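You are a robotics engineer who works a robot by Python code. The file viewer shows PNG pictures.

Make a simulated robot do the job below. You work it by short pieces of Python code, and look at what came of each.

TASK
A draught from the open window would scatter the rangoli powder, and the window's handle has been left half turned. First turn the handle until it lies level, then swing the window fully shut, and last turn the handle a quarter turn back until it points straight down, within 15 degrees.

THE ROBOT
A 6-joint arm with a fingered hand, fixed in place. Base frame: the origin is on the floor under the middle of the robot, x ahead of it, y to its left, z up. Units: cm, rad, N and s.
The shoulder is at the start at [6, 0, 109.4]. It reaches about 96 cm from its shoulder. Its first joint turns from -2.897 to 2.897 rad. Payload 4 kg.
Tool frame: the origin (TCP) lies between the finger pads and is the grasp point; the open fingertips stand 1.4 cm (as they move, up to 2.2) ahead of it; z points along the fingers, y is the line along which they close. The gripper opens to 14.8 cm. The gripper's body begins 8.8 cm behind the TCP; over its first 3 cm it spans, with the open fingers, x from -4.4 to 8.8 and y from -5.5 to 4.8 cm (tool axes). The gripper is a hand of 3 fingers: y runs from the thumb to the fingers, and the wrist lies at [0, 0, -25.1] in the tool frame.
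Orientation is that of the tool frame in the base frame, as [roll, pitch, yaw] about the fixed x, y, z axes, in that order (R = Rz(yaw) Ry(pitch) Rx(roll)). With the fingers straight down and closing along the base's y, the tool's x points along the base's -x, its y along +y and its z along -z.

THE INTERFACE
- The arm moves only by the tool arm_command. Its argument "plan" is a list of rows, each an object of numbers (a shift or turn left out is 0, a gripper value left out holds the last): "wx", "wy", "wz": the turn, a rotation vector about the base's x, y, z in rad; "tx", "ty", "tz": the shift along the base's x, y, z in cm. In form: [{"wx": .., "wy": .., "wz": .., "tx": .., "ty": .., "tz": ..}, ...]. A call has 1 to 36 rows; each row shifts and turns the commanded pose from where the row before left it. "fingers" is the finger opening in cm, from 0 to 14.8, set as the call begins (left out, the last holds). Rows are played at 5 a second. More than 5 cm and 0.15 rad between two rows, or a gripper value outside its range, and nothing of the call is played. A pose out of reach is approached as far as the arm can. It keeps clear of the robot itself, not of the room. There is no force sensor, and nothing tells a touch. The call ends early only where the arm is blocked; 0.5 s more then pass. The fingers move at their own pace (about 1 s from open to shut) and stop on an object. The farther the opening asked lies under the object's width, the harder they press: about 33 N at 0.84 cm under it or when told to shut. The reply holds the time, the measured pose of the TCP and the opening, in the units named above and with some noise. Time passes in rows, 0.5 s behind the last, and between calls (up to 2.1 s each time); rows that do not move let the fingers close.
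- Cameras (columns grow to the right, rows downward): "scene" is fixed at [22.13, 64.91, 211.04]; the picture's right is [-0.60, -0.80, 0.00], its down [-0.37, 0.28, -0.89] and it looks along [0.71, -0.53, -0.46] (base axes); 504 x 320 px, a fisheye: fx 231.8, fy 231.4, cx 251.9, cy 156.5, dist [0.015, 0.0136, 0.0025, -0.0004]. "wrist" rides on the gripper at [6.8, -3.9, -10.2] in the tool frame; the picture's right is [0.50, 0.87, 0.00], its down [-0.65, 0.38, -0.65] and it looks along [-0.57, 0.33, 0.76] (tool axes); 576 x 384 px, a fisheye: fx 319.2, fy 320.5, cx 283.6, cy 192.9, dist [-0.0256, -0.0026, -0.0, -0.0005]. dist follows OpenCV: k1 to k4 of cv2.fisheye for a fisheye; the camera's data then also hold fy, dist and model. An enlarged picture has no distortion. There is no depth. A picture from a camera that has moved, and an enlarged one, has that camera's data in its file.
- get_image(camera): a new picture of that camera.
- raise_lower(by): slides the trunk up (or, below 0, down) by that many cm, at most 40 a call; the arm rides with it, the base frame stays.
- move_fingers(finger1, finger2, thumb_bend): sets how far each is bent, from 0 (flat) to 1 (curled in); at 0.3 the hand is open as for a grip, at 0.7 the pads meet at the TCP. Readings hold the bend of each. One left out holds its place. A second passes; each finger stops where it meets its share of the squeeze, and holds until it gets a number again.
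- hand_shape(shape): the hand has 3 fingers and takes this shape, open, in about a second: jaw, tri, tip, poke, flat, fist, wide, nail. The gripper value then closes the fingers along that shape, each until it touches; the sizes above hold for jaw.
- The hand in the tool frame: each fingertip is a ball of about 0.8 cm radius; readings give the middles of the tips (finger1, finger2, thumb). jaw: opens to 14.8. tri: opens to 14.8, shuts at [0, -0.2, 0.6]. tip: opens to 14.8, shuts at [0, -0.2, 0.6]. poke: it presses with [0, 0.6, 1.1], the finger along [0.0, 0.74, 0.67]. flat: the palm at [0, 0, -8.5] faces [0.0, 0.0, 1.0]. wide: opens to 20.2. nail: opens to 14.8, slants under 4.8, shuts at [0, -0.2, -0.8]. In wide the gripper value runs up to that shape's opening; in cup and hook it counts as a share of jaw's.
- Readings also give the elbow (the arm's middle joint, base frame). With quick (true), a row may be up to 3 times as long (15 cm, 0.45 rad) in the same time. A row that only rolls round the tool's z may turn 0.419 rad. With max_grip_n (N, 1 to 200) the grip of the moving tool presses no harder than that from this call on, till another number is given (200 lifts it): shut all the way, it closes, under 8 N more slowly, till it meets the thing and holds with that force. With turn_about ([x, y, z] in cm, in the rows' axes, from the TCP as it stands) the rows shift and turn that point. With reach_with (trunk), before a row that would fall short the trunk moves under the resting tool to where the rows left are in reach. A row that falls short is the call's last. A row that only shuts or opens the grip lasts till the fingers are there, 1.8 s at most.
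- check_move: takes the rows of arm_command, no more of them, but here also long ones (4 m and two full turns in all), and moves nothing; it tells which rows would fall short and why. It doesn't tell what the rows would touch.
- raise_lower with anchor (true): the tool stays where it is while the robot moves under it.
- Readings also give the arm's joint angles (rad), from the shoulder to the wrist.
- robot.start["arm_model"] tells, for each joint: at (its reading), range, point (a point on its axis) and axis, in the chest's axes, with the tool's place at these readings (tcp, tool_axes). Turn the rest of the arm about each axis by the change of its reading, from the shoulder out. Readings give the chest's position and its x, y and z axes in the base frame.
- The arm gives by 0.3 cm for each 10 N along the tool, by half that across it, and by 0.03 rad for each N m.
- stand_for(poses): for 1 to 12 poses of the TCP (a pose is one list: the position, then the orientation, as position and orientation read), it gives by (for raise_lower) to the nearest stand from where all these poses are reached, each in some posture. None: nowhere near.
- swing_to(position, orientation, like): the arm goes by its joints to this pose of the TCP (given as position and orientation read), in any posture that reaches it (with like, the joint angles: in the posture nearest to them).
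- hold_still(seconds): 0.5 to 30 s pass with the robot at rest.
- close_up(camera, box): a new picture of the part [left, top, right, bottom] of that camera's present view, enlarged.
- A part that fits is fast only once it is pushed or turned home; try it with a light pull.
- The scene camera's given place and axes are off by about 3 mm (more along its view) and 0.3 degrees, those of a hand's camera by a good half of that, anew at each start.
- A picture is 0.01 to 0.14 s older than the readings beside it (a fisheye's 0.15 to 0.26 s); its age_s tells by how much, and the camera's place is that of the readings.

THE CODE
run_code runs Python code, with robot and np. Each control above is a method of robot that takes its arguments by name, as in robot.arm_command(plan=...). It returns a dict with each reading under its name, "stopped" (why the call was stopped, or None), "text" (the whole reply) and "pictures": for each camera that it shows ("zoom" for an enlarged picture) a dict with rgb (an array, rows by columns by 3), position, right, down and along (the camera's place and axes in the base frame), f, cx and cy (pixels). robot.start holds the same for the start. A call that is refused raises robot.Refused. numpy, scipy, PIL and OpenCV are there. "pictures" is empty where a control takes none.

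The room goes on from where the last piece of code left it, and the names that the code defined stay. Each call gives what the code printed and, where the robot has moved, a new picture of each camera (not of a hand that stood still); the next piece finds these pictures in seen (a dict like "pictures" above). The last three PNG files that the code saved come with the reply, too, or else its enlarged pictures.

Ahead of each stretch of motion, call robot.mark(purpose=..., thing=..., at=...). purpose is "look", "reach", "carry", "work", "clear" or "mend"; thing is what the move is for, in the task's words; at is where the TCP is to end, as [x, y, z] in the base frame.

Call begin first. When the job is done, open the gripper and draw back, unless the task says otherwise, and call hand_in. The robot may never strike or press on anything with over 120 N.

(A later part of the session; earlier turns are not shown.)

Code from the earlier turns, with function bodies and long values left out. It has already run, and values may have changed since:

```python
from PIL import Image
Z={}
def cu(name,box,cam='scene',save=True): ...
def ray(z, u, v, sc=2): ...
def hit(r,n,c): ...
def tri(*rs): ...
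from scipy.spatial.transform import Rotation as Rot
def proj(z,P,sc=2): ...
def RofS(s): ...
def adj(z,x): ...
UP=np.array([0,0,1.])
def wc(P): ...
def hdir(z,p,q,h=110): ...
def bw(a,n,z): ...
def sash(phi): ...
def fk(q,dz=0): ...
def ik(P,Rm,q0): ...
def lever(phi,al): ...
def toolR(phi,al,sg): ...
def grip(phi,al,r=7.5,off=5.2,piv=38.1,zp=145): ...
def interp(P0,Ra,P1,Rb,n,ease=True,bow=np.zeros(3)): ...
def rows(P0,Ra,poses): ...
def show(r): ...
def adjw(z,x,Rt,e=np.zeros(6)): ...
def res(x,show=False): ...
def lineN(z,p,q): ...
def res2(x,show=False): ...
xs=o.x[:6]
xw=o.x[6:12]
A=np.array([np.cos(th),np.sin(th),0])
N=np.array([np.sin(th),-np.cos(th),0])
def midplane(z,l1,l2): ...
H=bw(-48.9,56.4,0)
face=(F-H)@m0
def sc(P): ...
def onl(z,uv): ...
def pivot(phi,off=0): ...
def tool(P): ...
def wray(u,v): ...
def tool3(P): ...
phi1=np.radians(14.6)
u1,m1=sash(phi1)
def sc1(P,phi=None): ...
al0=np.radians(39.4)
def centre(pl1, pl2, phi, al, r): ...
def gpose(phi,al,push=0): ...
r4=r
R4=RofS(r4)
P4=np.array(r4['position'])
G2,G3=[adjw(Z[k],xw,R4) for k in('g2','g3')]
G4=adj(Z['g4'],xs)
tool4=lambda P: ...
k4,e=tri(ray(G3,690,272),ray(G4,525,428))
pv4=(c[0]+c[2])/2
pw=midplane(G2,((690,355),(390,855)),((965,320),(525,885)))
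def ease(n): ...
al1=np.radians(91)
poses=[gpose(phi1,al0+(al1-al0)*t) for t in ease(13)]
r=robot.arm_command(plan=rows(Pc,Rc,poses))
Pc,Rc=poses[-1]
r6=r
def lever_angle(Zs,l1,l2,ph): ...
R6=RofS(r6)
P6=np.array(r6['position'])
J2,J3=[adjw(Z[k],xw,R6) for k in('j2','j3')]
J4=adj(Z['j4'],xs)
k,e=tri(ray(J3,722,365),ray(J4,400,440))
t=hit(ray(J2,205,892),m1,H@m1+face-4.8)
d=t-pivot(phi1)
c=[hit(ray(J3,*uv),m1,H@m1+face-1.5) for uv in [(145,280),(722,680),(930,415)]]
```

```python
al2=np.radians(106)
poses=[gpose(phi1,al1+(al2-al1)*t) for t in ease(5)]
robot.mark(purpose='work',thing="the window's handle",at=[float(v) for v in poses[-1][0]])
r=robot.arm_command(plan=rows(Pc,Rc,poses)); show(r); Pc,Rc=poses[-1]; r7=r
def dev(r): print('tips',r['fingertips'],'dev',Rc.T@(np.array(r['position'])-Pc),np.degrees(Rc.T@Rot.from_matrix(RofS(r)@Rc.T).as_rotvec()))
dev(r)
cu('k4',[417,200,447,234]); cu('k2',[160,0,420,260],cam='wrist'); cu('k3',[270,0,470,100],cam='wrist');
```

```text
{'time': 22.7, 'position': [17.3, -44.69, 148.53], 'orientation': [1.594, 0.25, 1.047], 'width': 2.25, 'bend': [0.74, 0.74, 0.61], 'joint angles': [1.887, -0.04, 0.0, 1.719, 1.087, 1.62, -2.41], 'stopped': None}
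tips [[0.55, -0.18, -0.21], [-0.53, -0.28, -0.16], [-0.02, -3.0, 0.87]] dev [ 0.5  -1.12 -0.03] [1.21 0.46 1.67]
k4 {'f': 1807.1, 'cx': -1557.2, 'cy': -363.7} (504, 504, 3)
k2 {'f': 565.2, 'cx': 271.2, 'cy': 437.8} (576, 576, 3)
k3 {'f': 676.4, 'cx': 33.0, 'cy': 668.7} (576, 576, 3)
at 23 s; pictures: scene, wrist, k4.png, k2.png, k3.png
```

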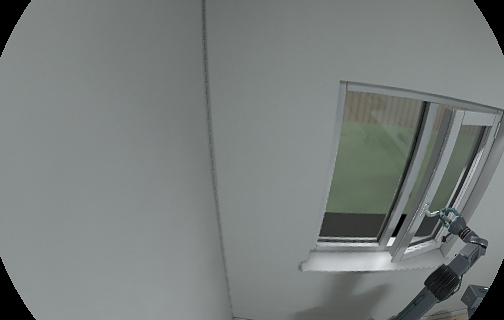

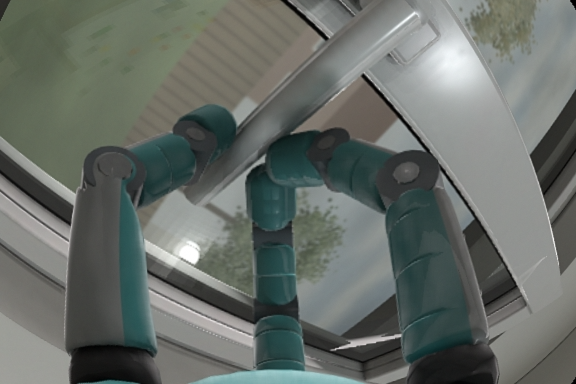

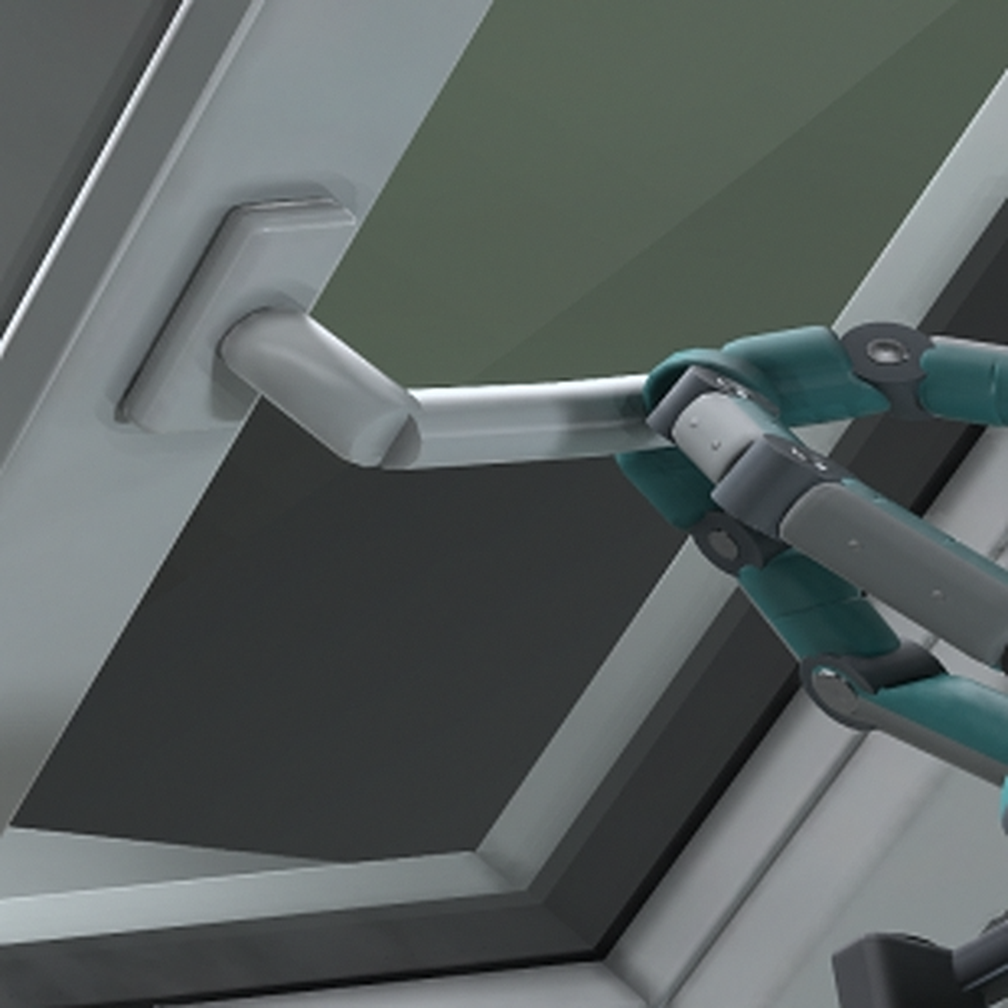

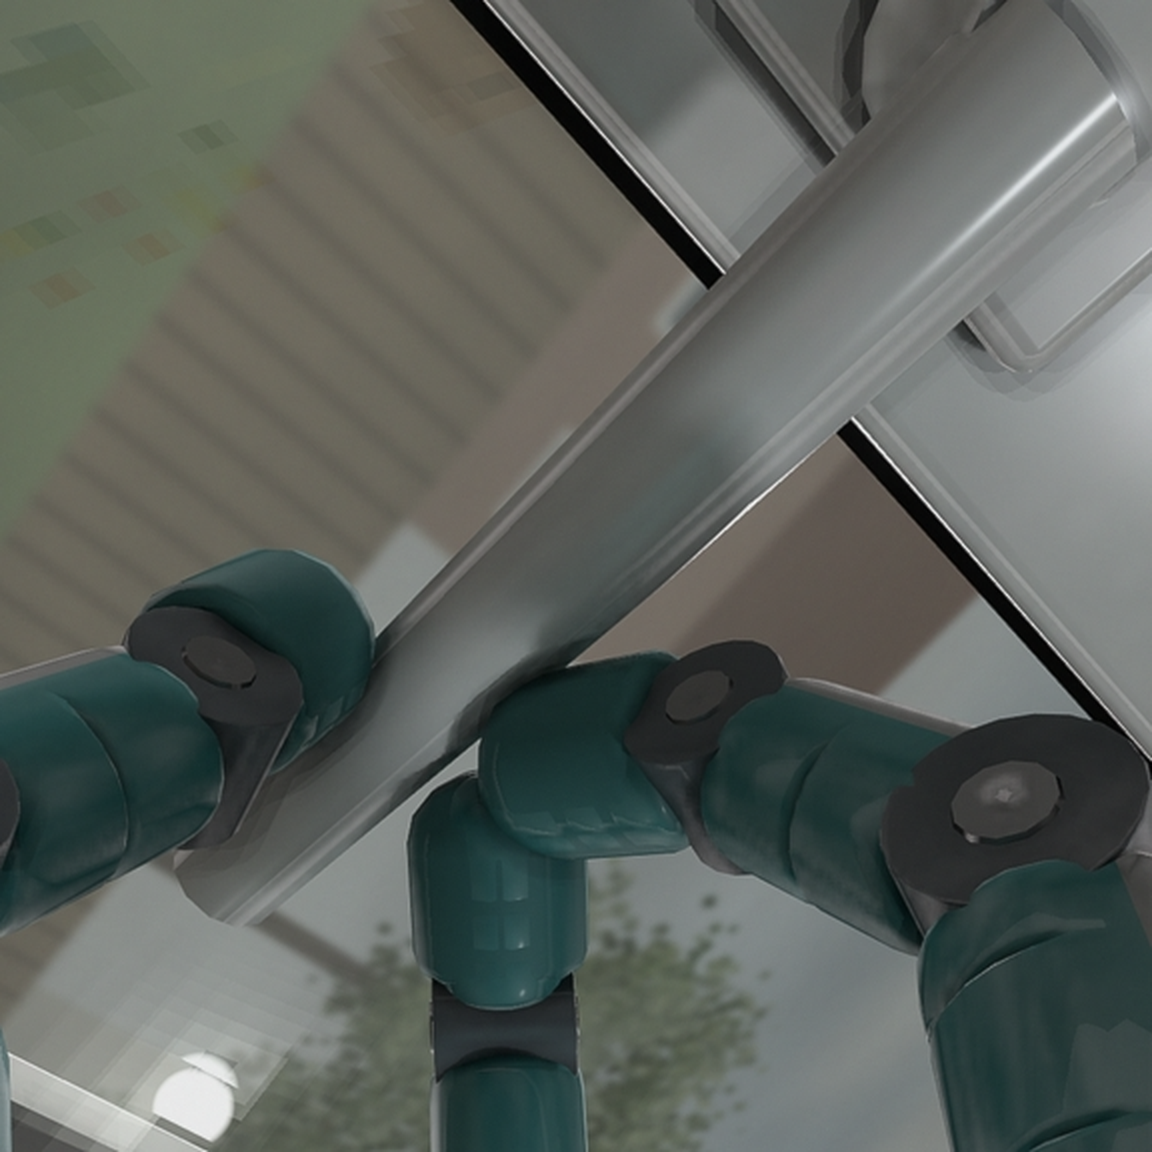

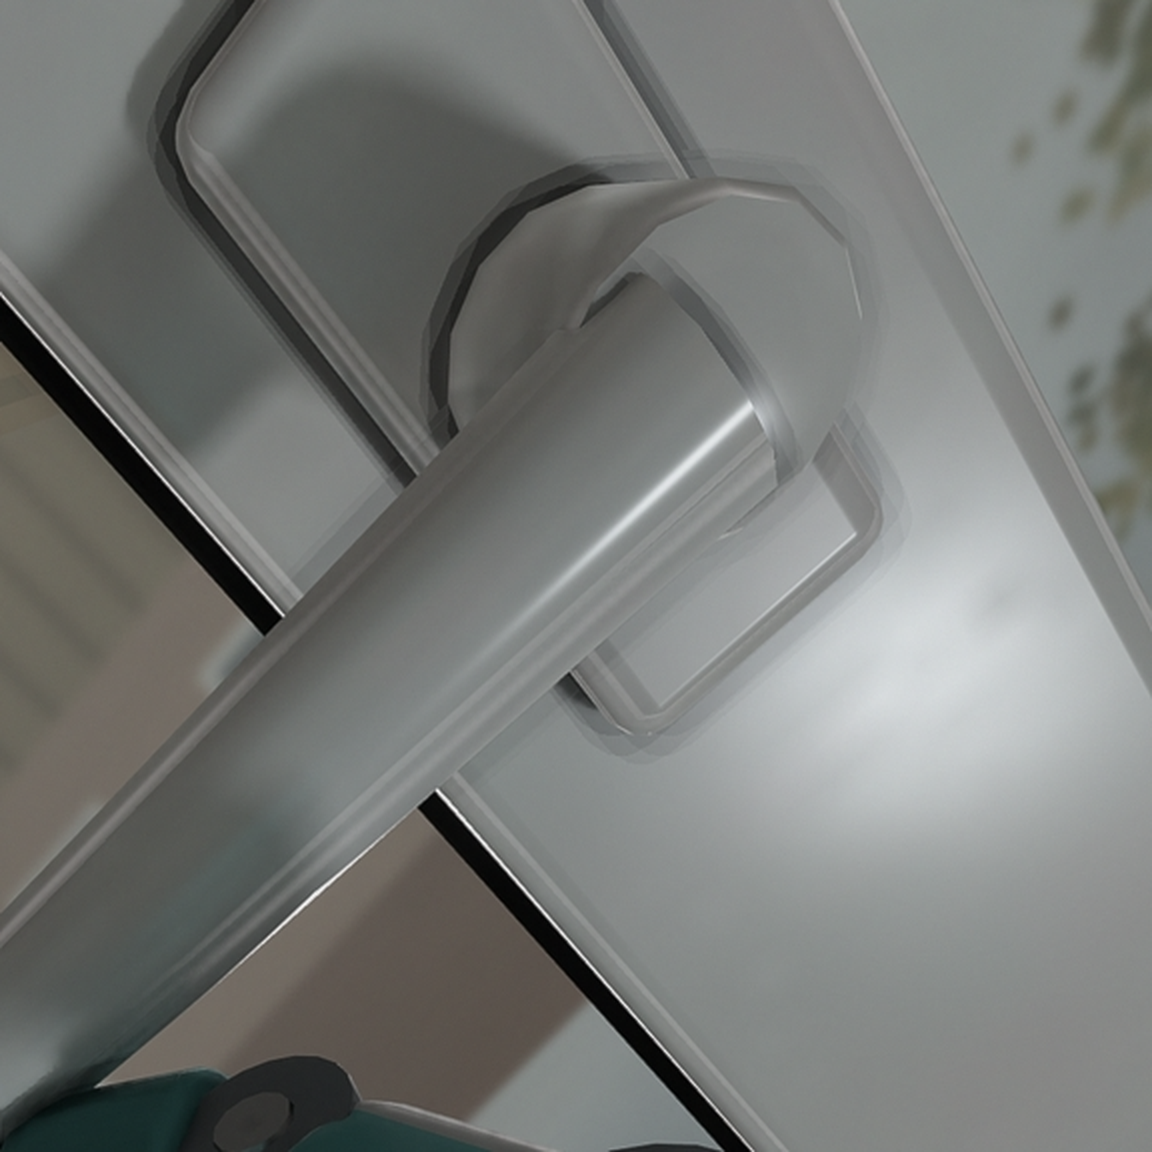

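```python
R7=RofS(r7); P7=np.array(r7['position']); K2,K3=[adjw(Z[k],xw,R7) for k in('k2','k3')]; K4=adj(Z['k4'],xs)
print(lever_angle(K2,((870,122),(380,640)),((1000,285),(570,660)),phi1), lever_angle(K4,((415,389),(645,374)),((390,470),(615,456)),phi1))
t=hit(ray(K2,208,888),m1,H@m1+face-4.8); d=t-pivot(phi1); print('tip',sc1(t),np.degrees(np.arctan2(-d@u1,-d[2])))
cu('l1',[375,185,445,265]); cu('l2',[420,85,504,170]); cu('l3',[395,205,420,235]);
```

```text
90.2802472047394 87.48328419653016
tip [ 27.39  -4.8  146.79] 89.34851172196183
l1 {'f': 856.2, 'cx': -502.8, 'cy': -89.7} (504, 504, 3)
l2 {'f': 525.8, 'cx': -459.2, 'cy': 364.0} (504, 504, 3)
l3 {'f': 1880.1, 'cx': -1277.0, 'cy': -377.4} (504, 504, 3)
at 23 s; pictures: l1.png, l2.png, l3.png
```

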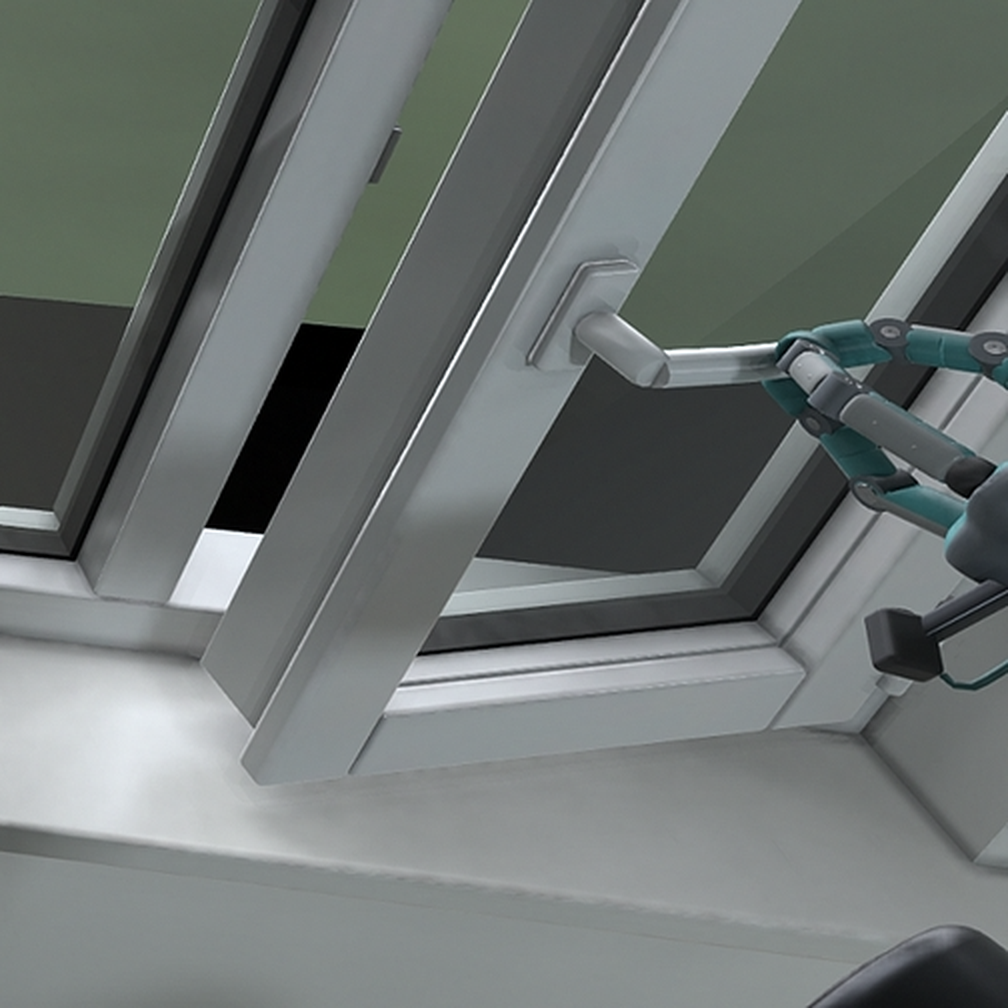

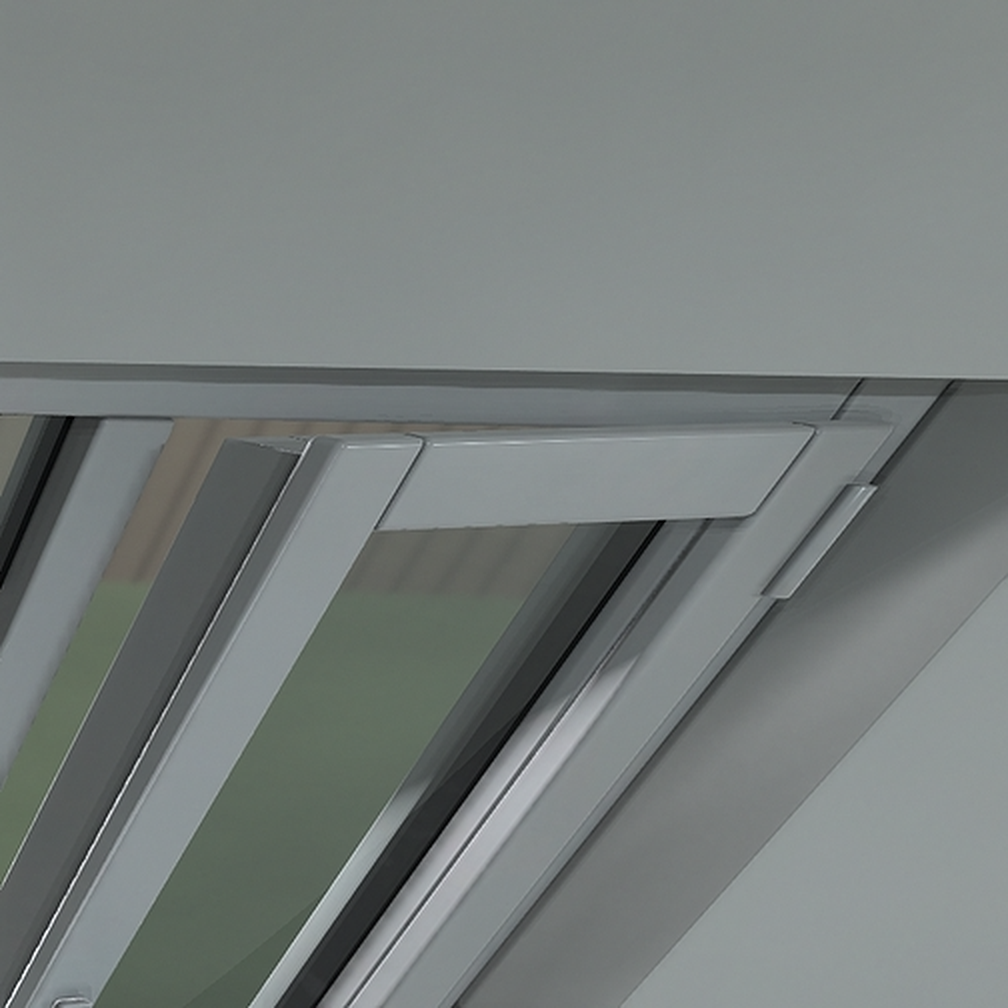

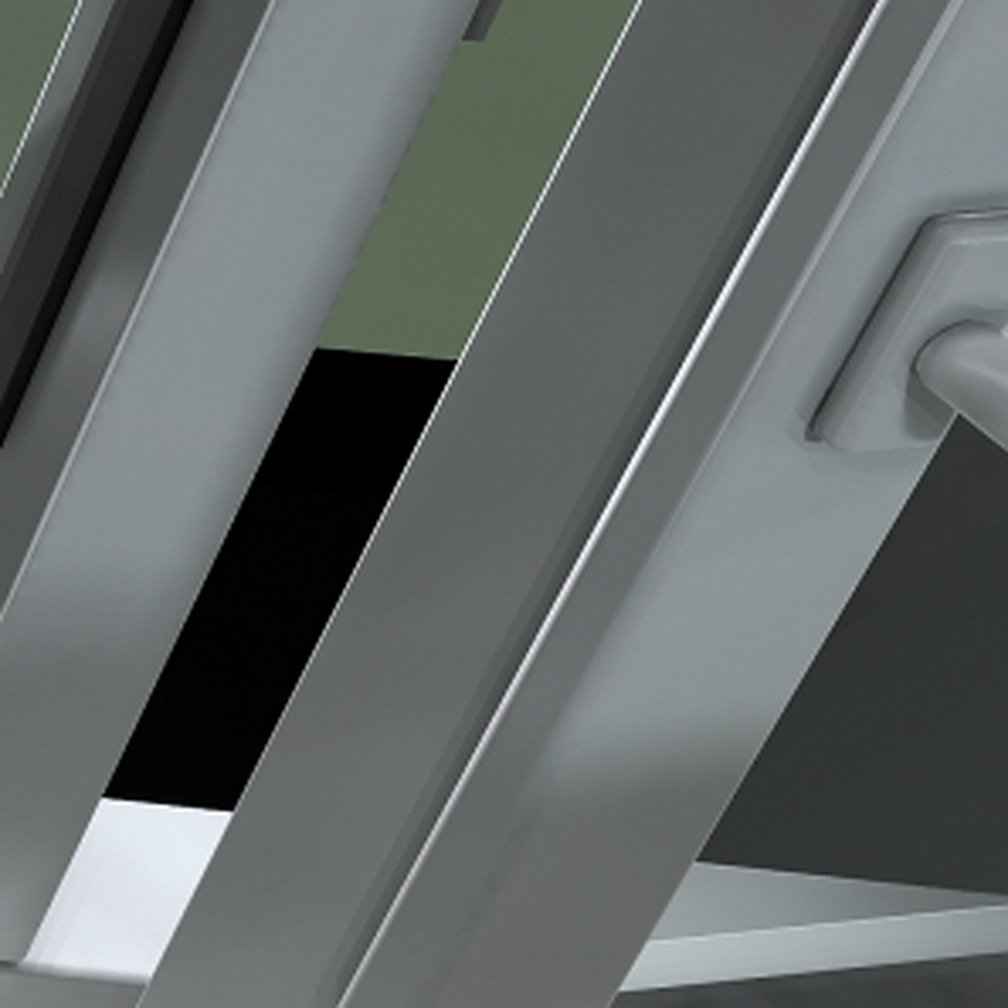

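```python
al3=np.radians(94)
n=12; ts=ease(n); poses=[]
for i,t in enumerate(ts):
    a=al2+(al3-al2)*min(1,(i+1)/4)
    poses.append(gpose(phi1*(1-t),a))
robot.mark(purpose='work',thing="the window",at=[float(v) for v in poses[-1][0]])
r=robot.arm_command(plan=rows(Pc,Rc,poses)); show(r); Pc,Rc=poses[-1]; r8=r; dev(r)
cu('m1',[375,185,445,265]); cu('m2',[160,0,420,260],cam='wrist'); cu('m3',[420,85,504,170]); cu('m4',[270,0,470,100],cam='wrist',save=False);
```

```text
{'time': 25.5, 'position': [23.25, -48.38, 147.74], 'orientation': [1.579, 0.069, 0.783], 'width': 2.08, 'bend': [0.66, 0.66, 0.64], 'joint angles': [1.573, -0.108, 0.0, 1.824, 1.452, 0.923, -2.073], 'stopped': None}
tips [[1.43, 0.81, 0.42], [-1.36, 0.8, 0.65], [-0.03, -1.74, 0.49]] dev [ 0.01 -0.32 -1.07] [ 0.47 -0.07  0.05]
m1 {'f': 856.2, 'cx': -502.8, 'cy': -89.7} (504, 504, 3)
m2 {'f': 565.2, 'cx': 271.2, 'cy': 437.8} (576, 576, 3)
m3 {'f': 525.8, 'cx': -459.2, 'cy': 364.0} (504, 504, 3)
m4 {'f': 676.4, 'cx': 33.0, 'cy': 668.7} (576, 576, 3)
at 25 s; pictures: scene, wrist, m1.png, m2.png, m3.png
```

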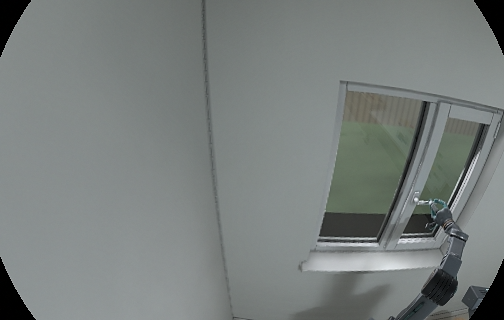

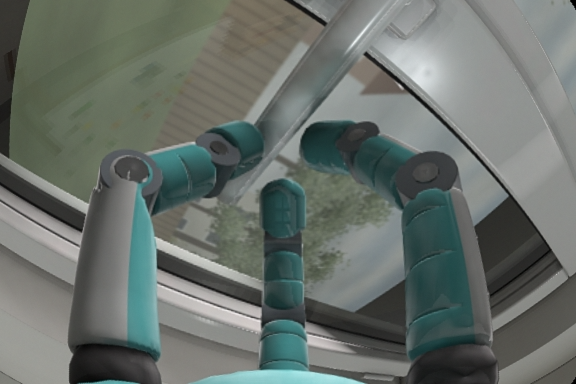

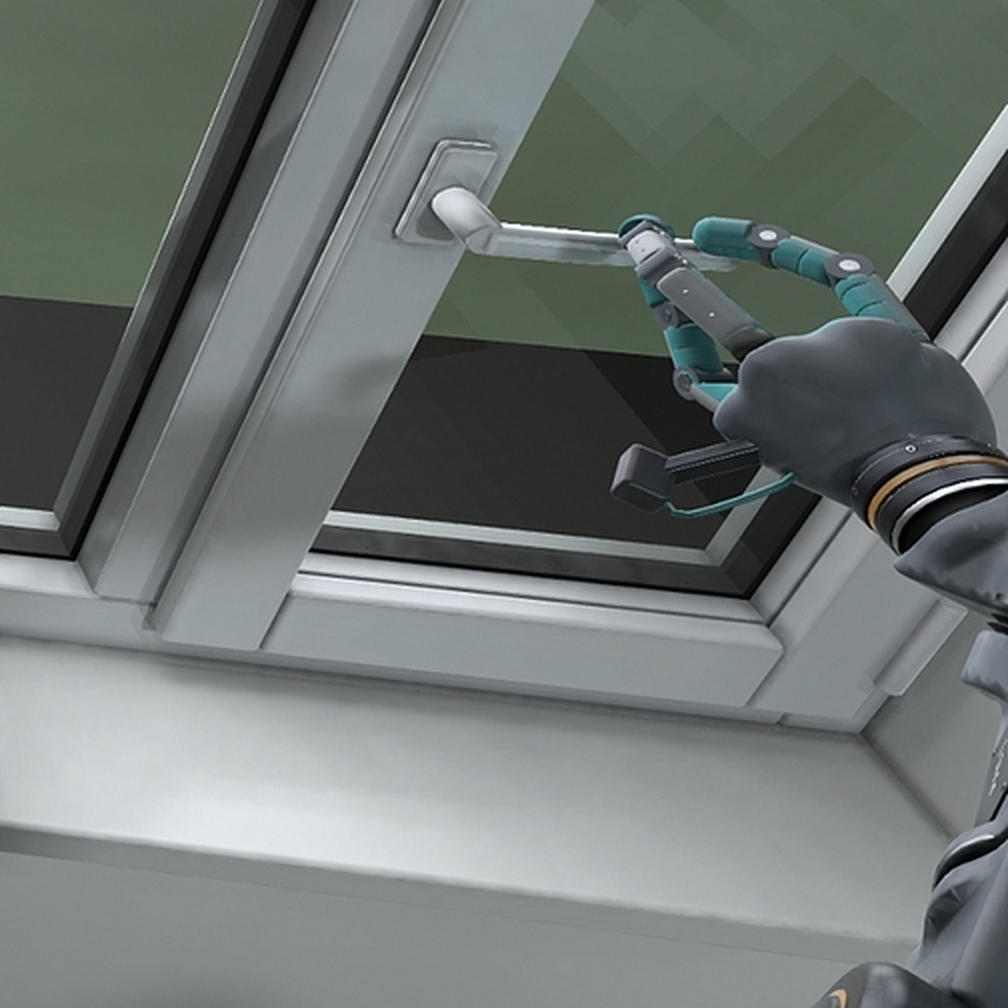

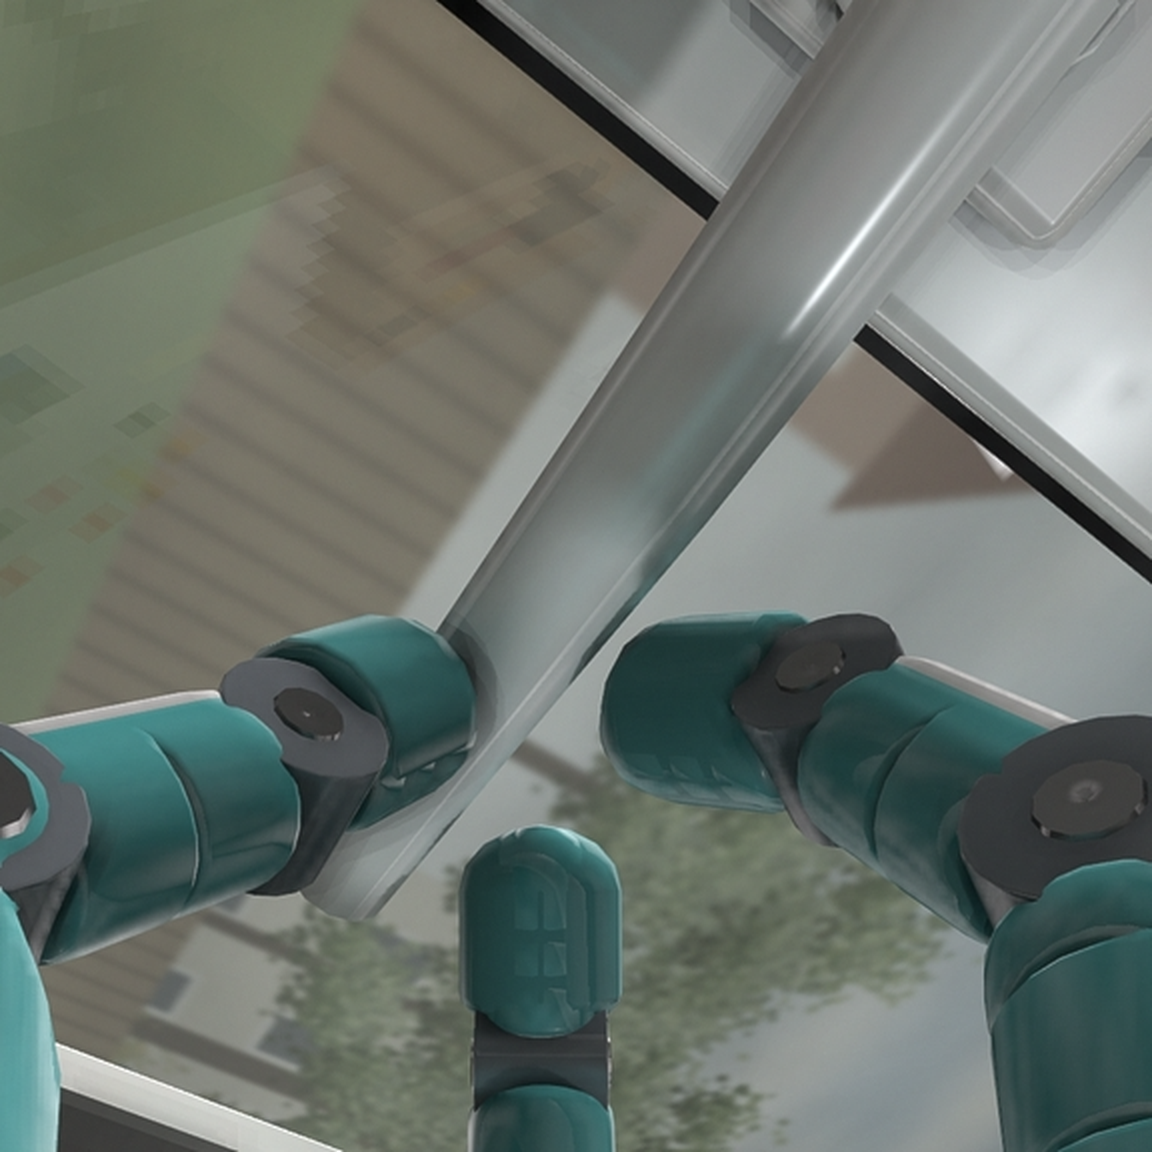

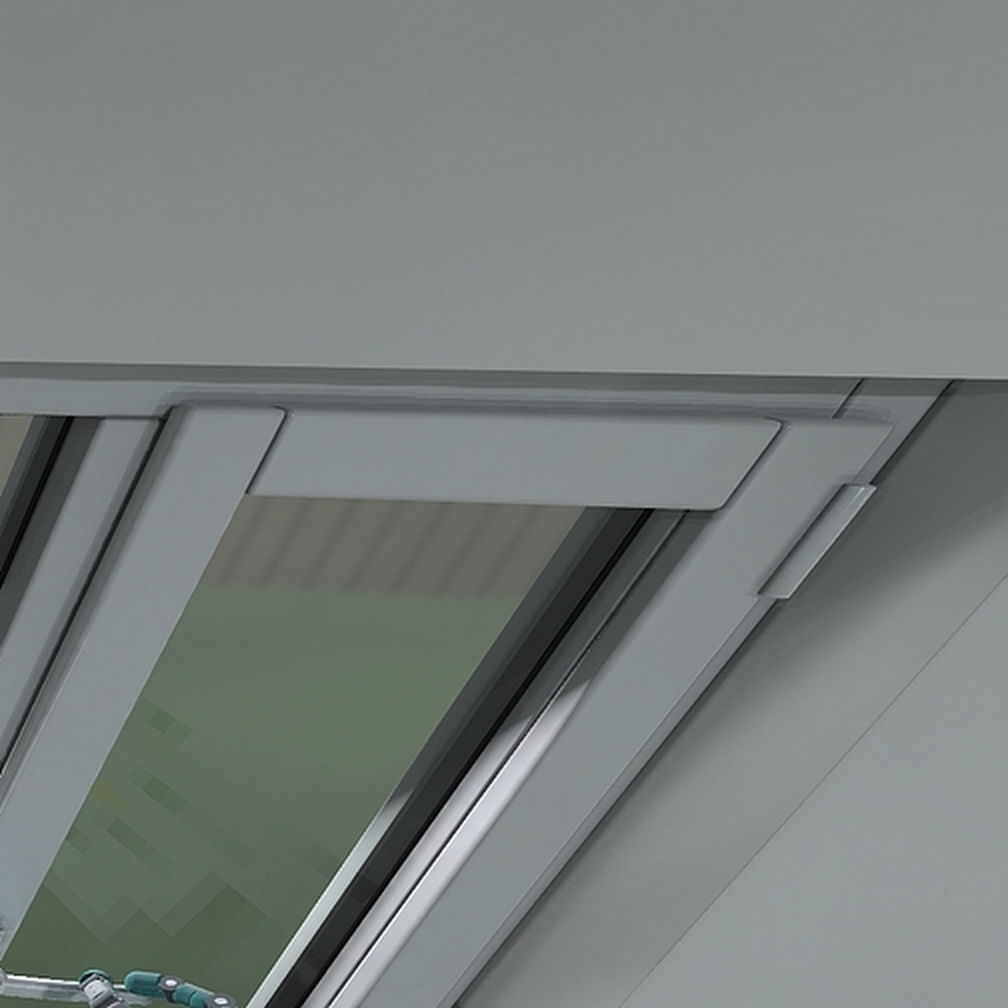

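```python
R8=RofS(r8); P8=np.array(r8['position']); M2,M4=[adjw(Z[k],xw,R8) for k in('m2','m4')]; M1,M3=[adj(Z[k],xs) for k in('m1','m3')]
print('sash',hdir(M1,(310,551),(750,598)),hdir(M1,(165,640),(850,720)),hdir(M1,(293,592),(775,646)),'sill',hdir(M1,(0,823),(920,925)),'frame bottom',hdir(M1,(0,637),(862,735)))
p=hit(ray(M1,260,650),UP,106.5)-H; print('joint',np.degrees(np.arctan2(-p@N,p@A)),np.hypot(p[0],p[1]), 'rel', np.degrees(np.arctan2(-p@N,p@A))+(11.95-11.05))
p=hit(ray(M1,483,238),UP,146.9)-H; print('knee',np.degrees(np.arctan2(-p@N,p@A)),np.hypot(p[0],p[1]),'rel',np.degrees(np.arctan2(-p@N,p@A))-(18.27-11.95))
print('lever',lever_angle(M2,((845,10),(440,628)),((990,175),(380,912)),0.),lever_angle(M1,((500,222),(620,233)),((480,254),(620,266)),0.))
print([sc1(P8+R8@np.array(t),0.) for t in r8['fingertips']], 'cmd',sc1(Pc,0.),'tcp',sc1(P8,0.))
Image.fromarray(Z['m4']['rgb']).resize((1152,1152),Image.LANCZOS).save('m4.png')
cu('m5',[405,185,440,220]); cu('m6',[376,225,406,255]);
```

```text
sash 0.009143571362906798 -0.20742677435896031 -0.17338934167243839 sill 1.1025705330379771 frame bottom 0.10079484244383771
joint -0.9647005871498386 35.91295571215576 rel -0.06470058714984006
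knee 6.190488575608196 39.95239475171003 rel -0.1295114243918043
lever 89.83366904187224 89.70761458231726
[array([ 32.67,  -6.1 , 148.45]), array([ 29.89,  -5.87, 148.63]), array([ 31.04,  -6.05, 146.  ])] cmd [ 31.21  -5.45 148.06] tcp [ 31.19  -6.52 147.74]
m5 {'f': 1749.4, 'cx': -1350.2, 'cy': -187.8} (504, 504, 3)
m6 {'f': 1880.1, 'cx': -1100.3, 'cy': -563.7} (504, 504, 3)
at 25 s; pictures: m4.png, m5.png, m6.png
```

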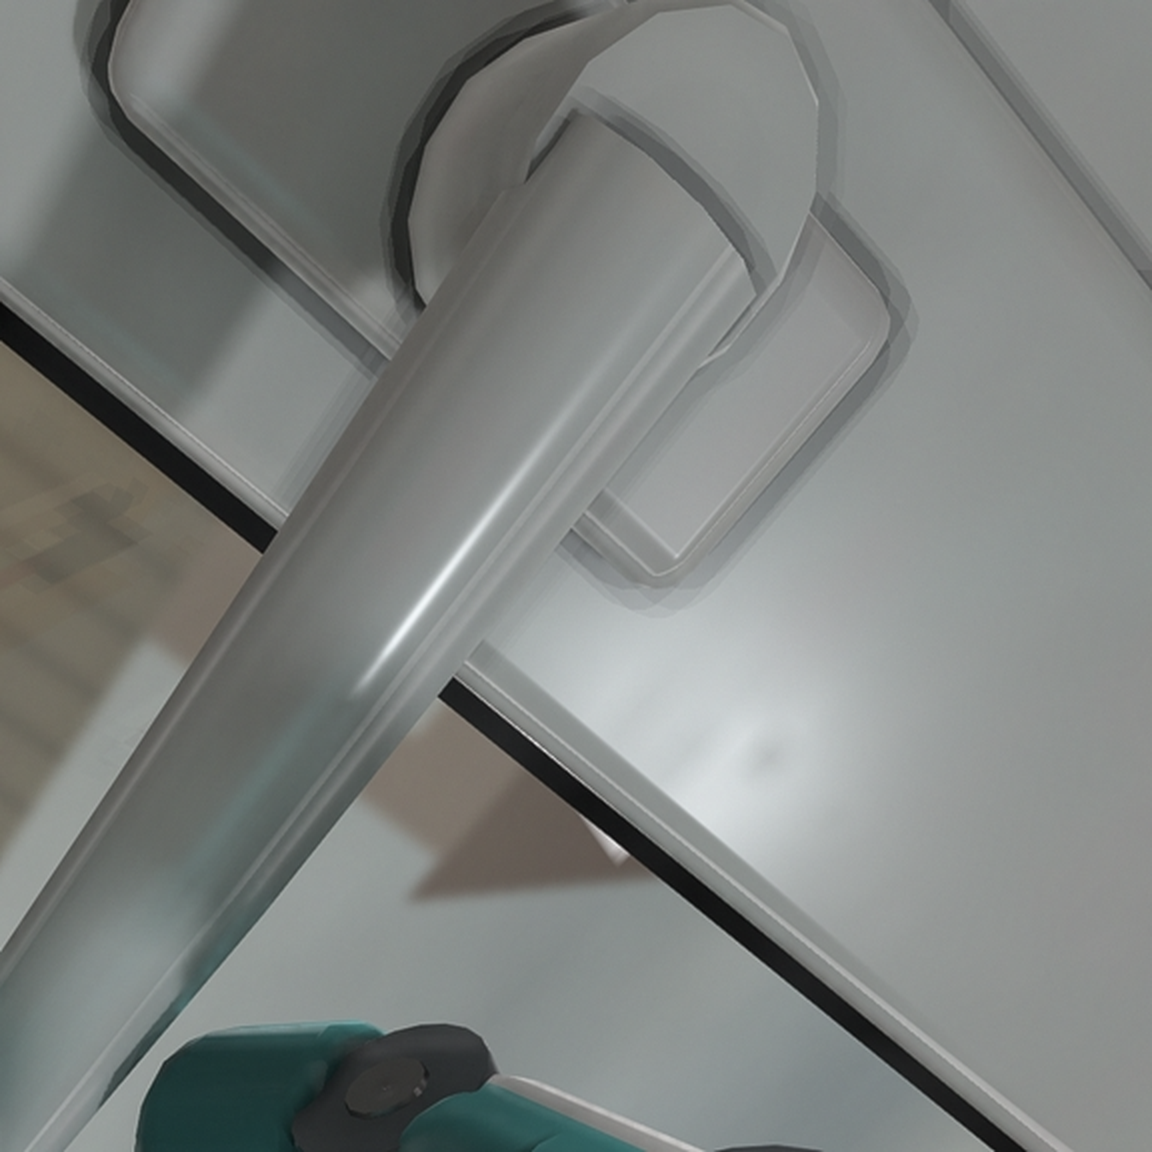

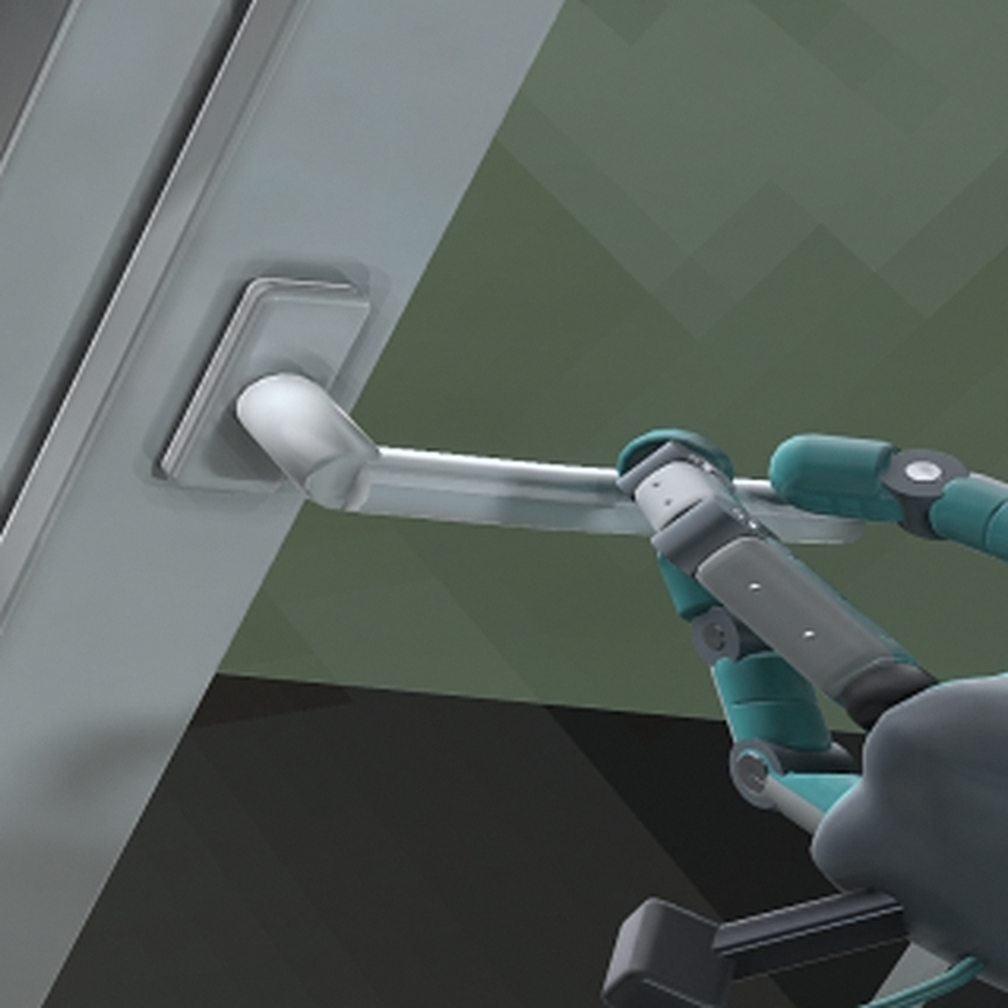

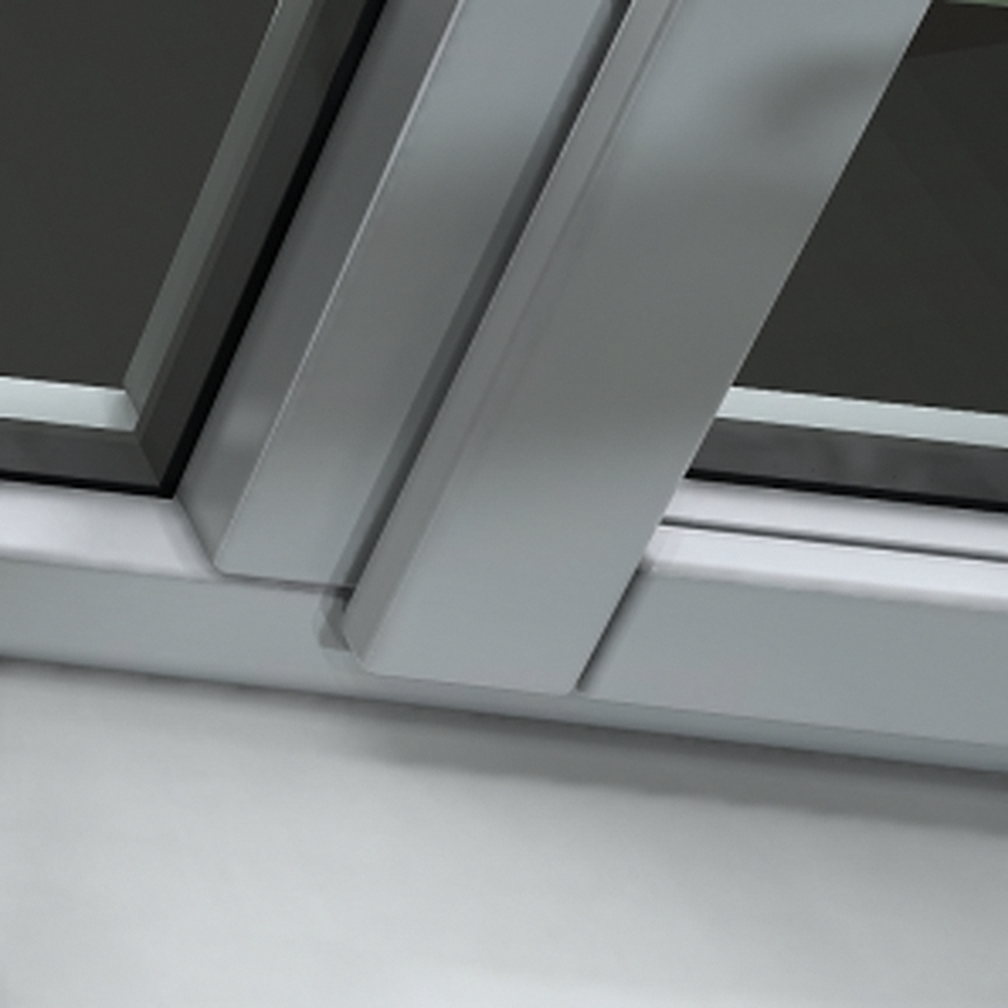

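```python
poses=[(Pc,Rc),gpose(0.,np.radians(92.5),0.0),gpose(0.,np.radians(90.5),0.1)]
robot.mark(purpose='reach',thing="the window's handle",at=[float(v) for v in poses[-1][0]])
r=robot.arm_command(plan=rows(Pc,Rc,poses),fingers=3.5); show(r); Pc,Rc=poses[-1]; r9=r; dev(r)
R9=RofS(r9); P9=np.array(r9['position'])
print([sc1(P9+R9@np.array(t),0.) for t in r9['fingertips']], 'cmd',sc1(Pc,0.),'tcp',sc1(P9,0.))
cu('n5',[405,185,440,220]); cu('n6',[376,225,406,255]); cu('n2',[160,0,420,260],cam='wrist');
```

```text
{'time': 26.7, 'position': [24.03, -48.99, 147.51], 'orientation': [1.567, 0.011, 0.787], 'width': 3.55, 'bend': [0.61, 0.61, 0.6], 'joint angles': [1.56, -0.096, 0.0, 1.831, 1.496, 0.923, -2.061], 'stopped': None}
tips [[2.16, 1.33, 0.61], [-2.25, 1.31, 0.62], [-0.01, -2.6, 0.65]] dev [ 0.16 -0.04 -0.19] [-0.22  0.16 -0.13]
[array([ 33.49,  -4.94, 148.82]), array([ 29.08,  -4.92, 148.85]), array([ 31.28,  -4.88, 144.91])] cmd [ 31.16  -5.35 147.55] tcp [ 31.31  -5.54 147.51]
n5 {'f': 1749.4, 'cx': -1350.2, 'cy': -187.8} (504, 504, 3)
n6 {'f': 1880.1, 'cx': -1100.3, 'cy': -563.7} (504, 504, 3)
n2 {'f': 565.2, 'cx': 271.2, 'cy': 437.8} (576, 576, 3)
at 27 s; pictures: scene, wrist, n5.png, n6.png, n2.png
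```

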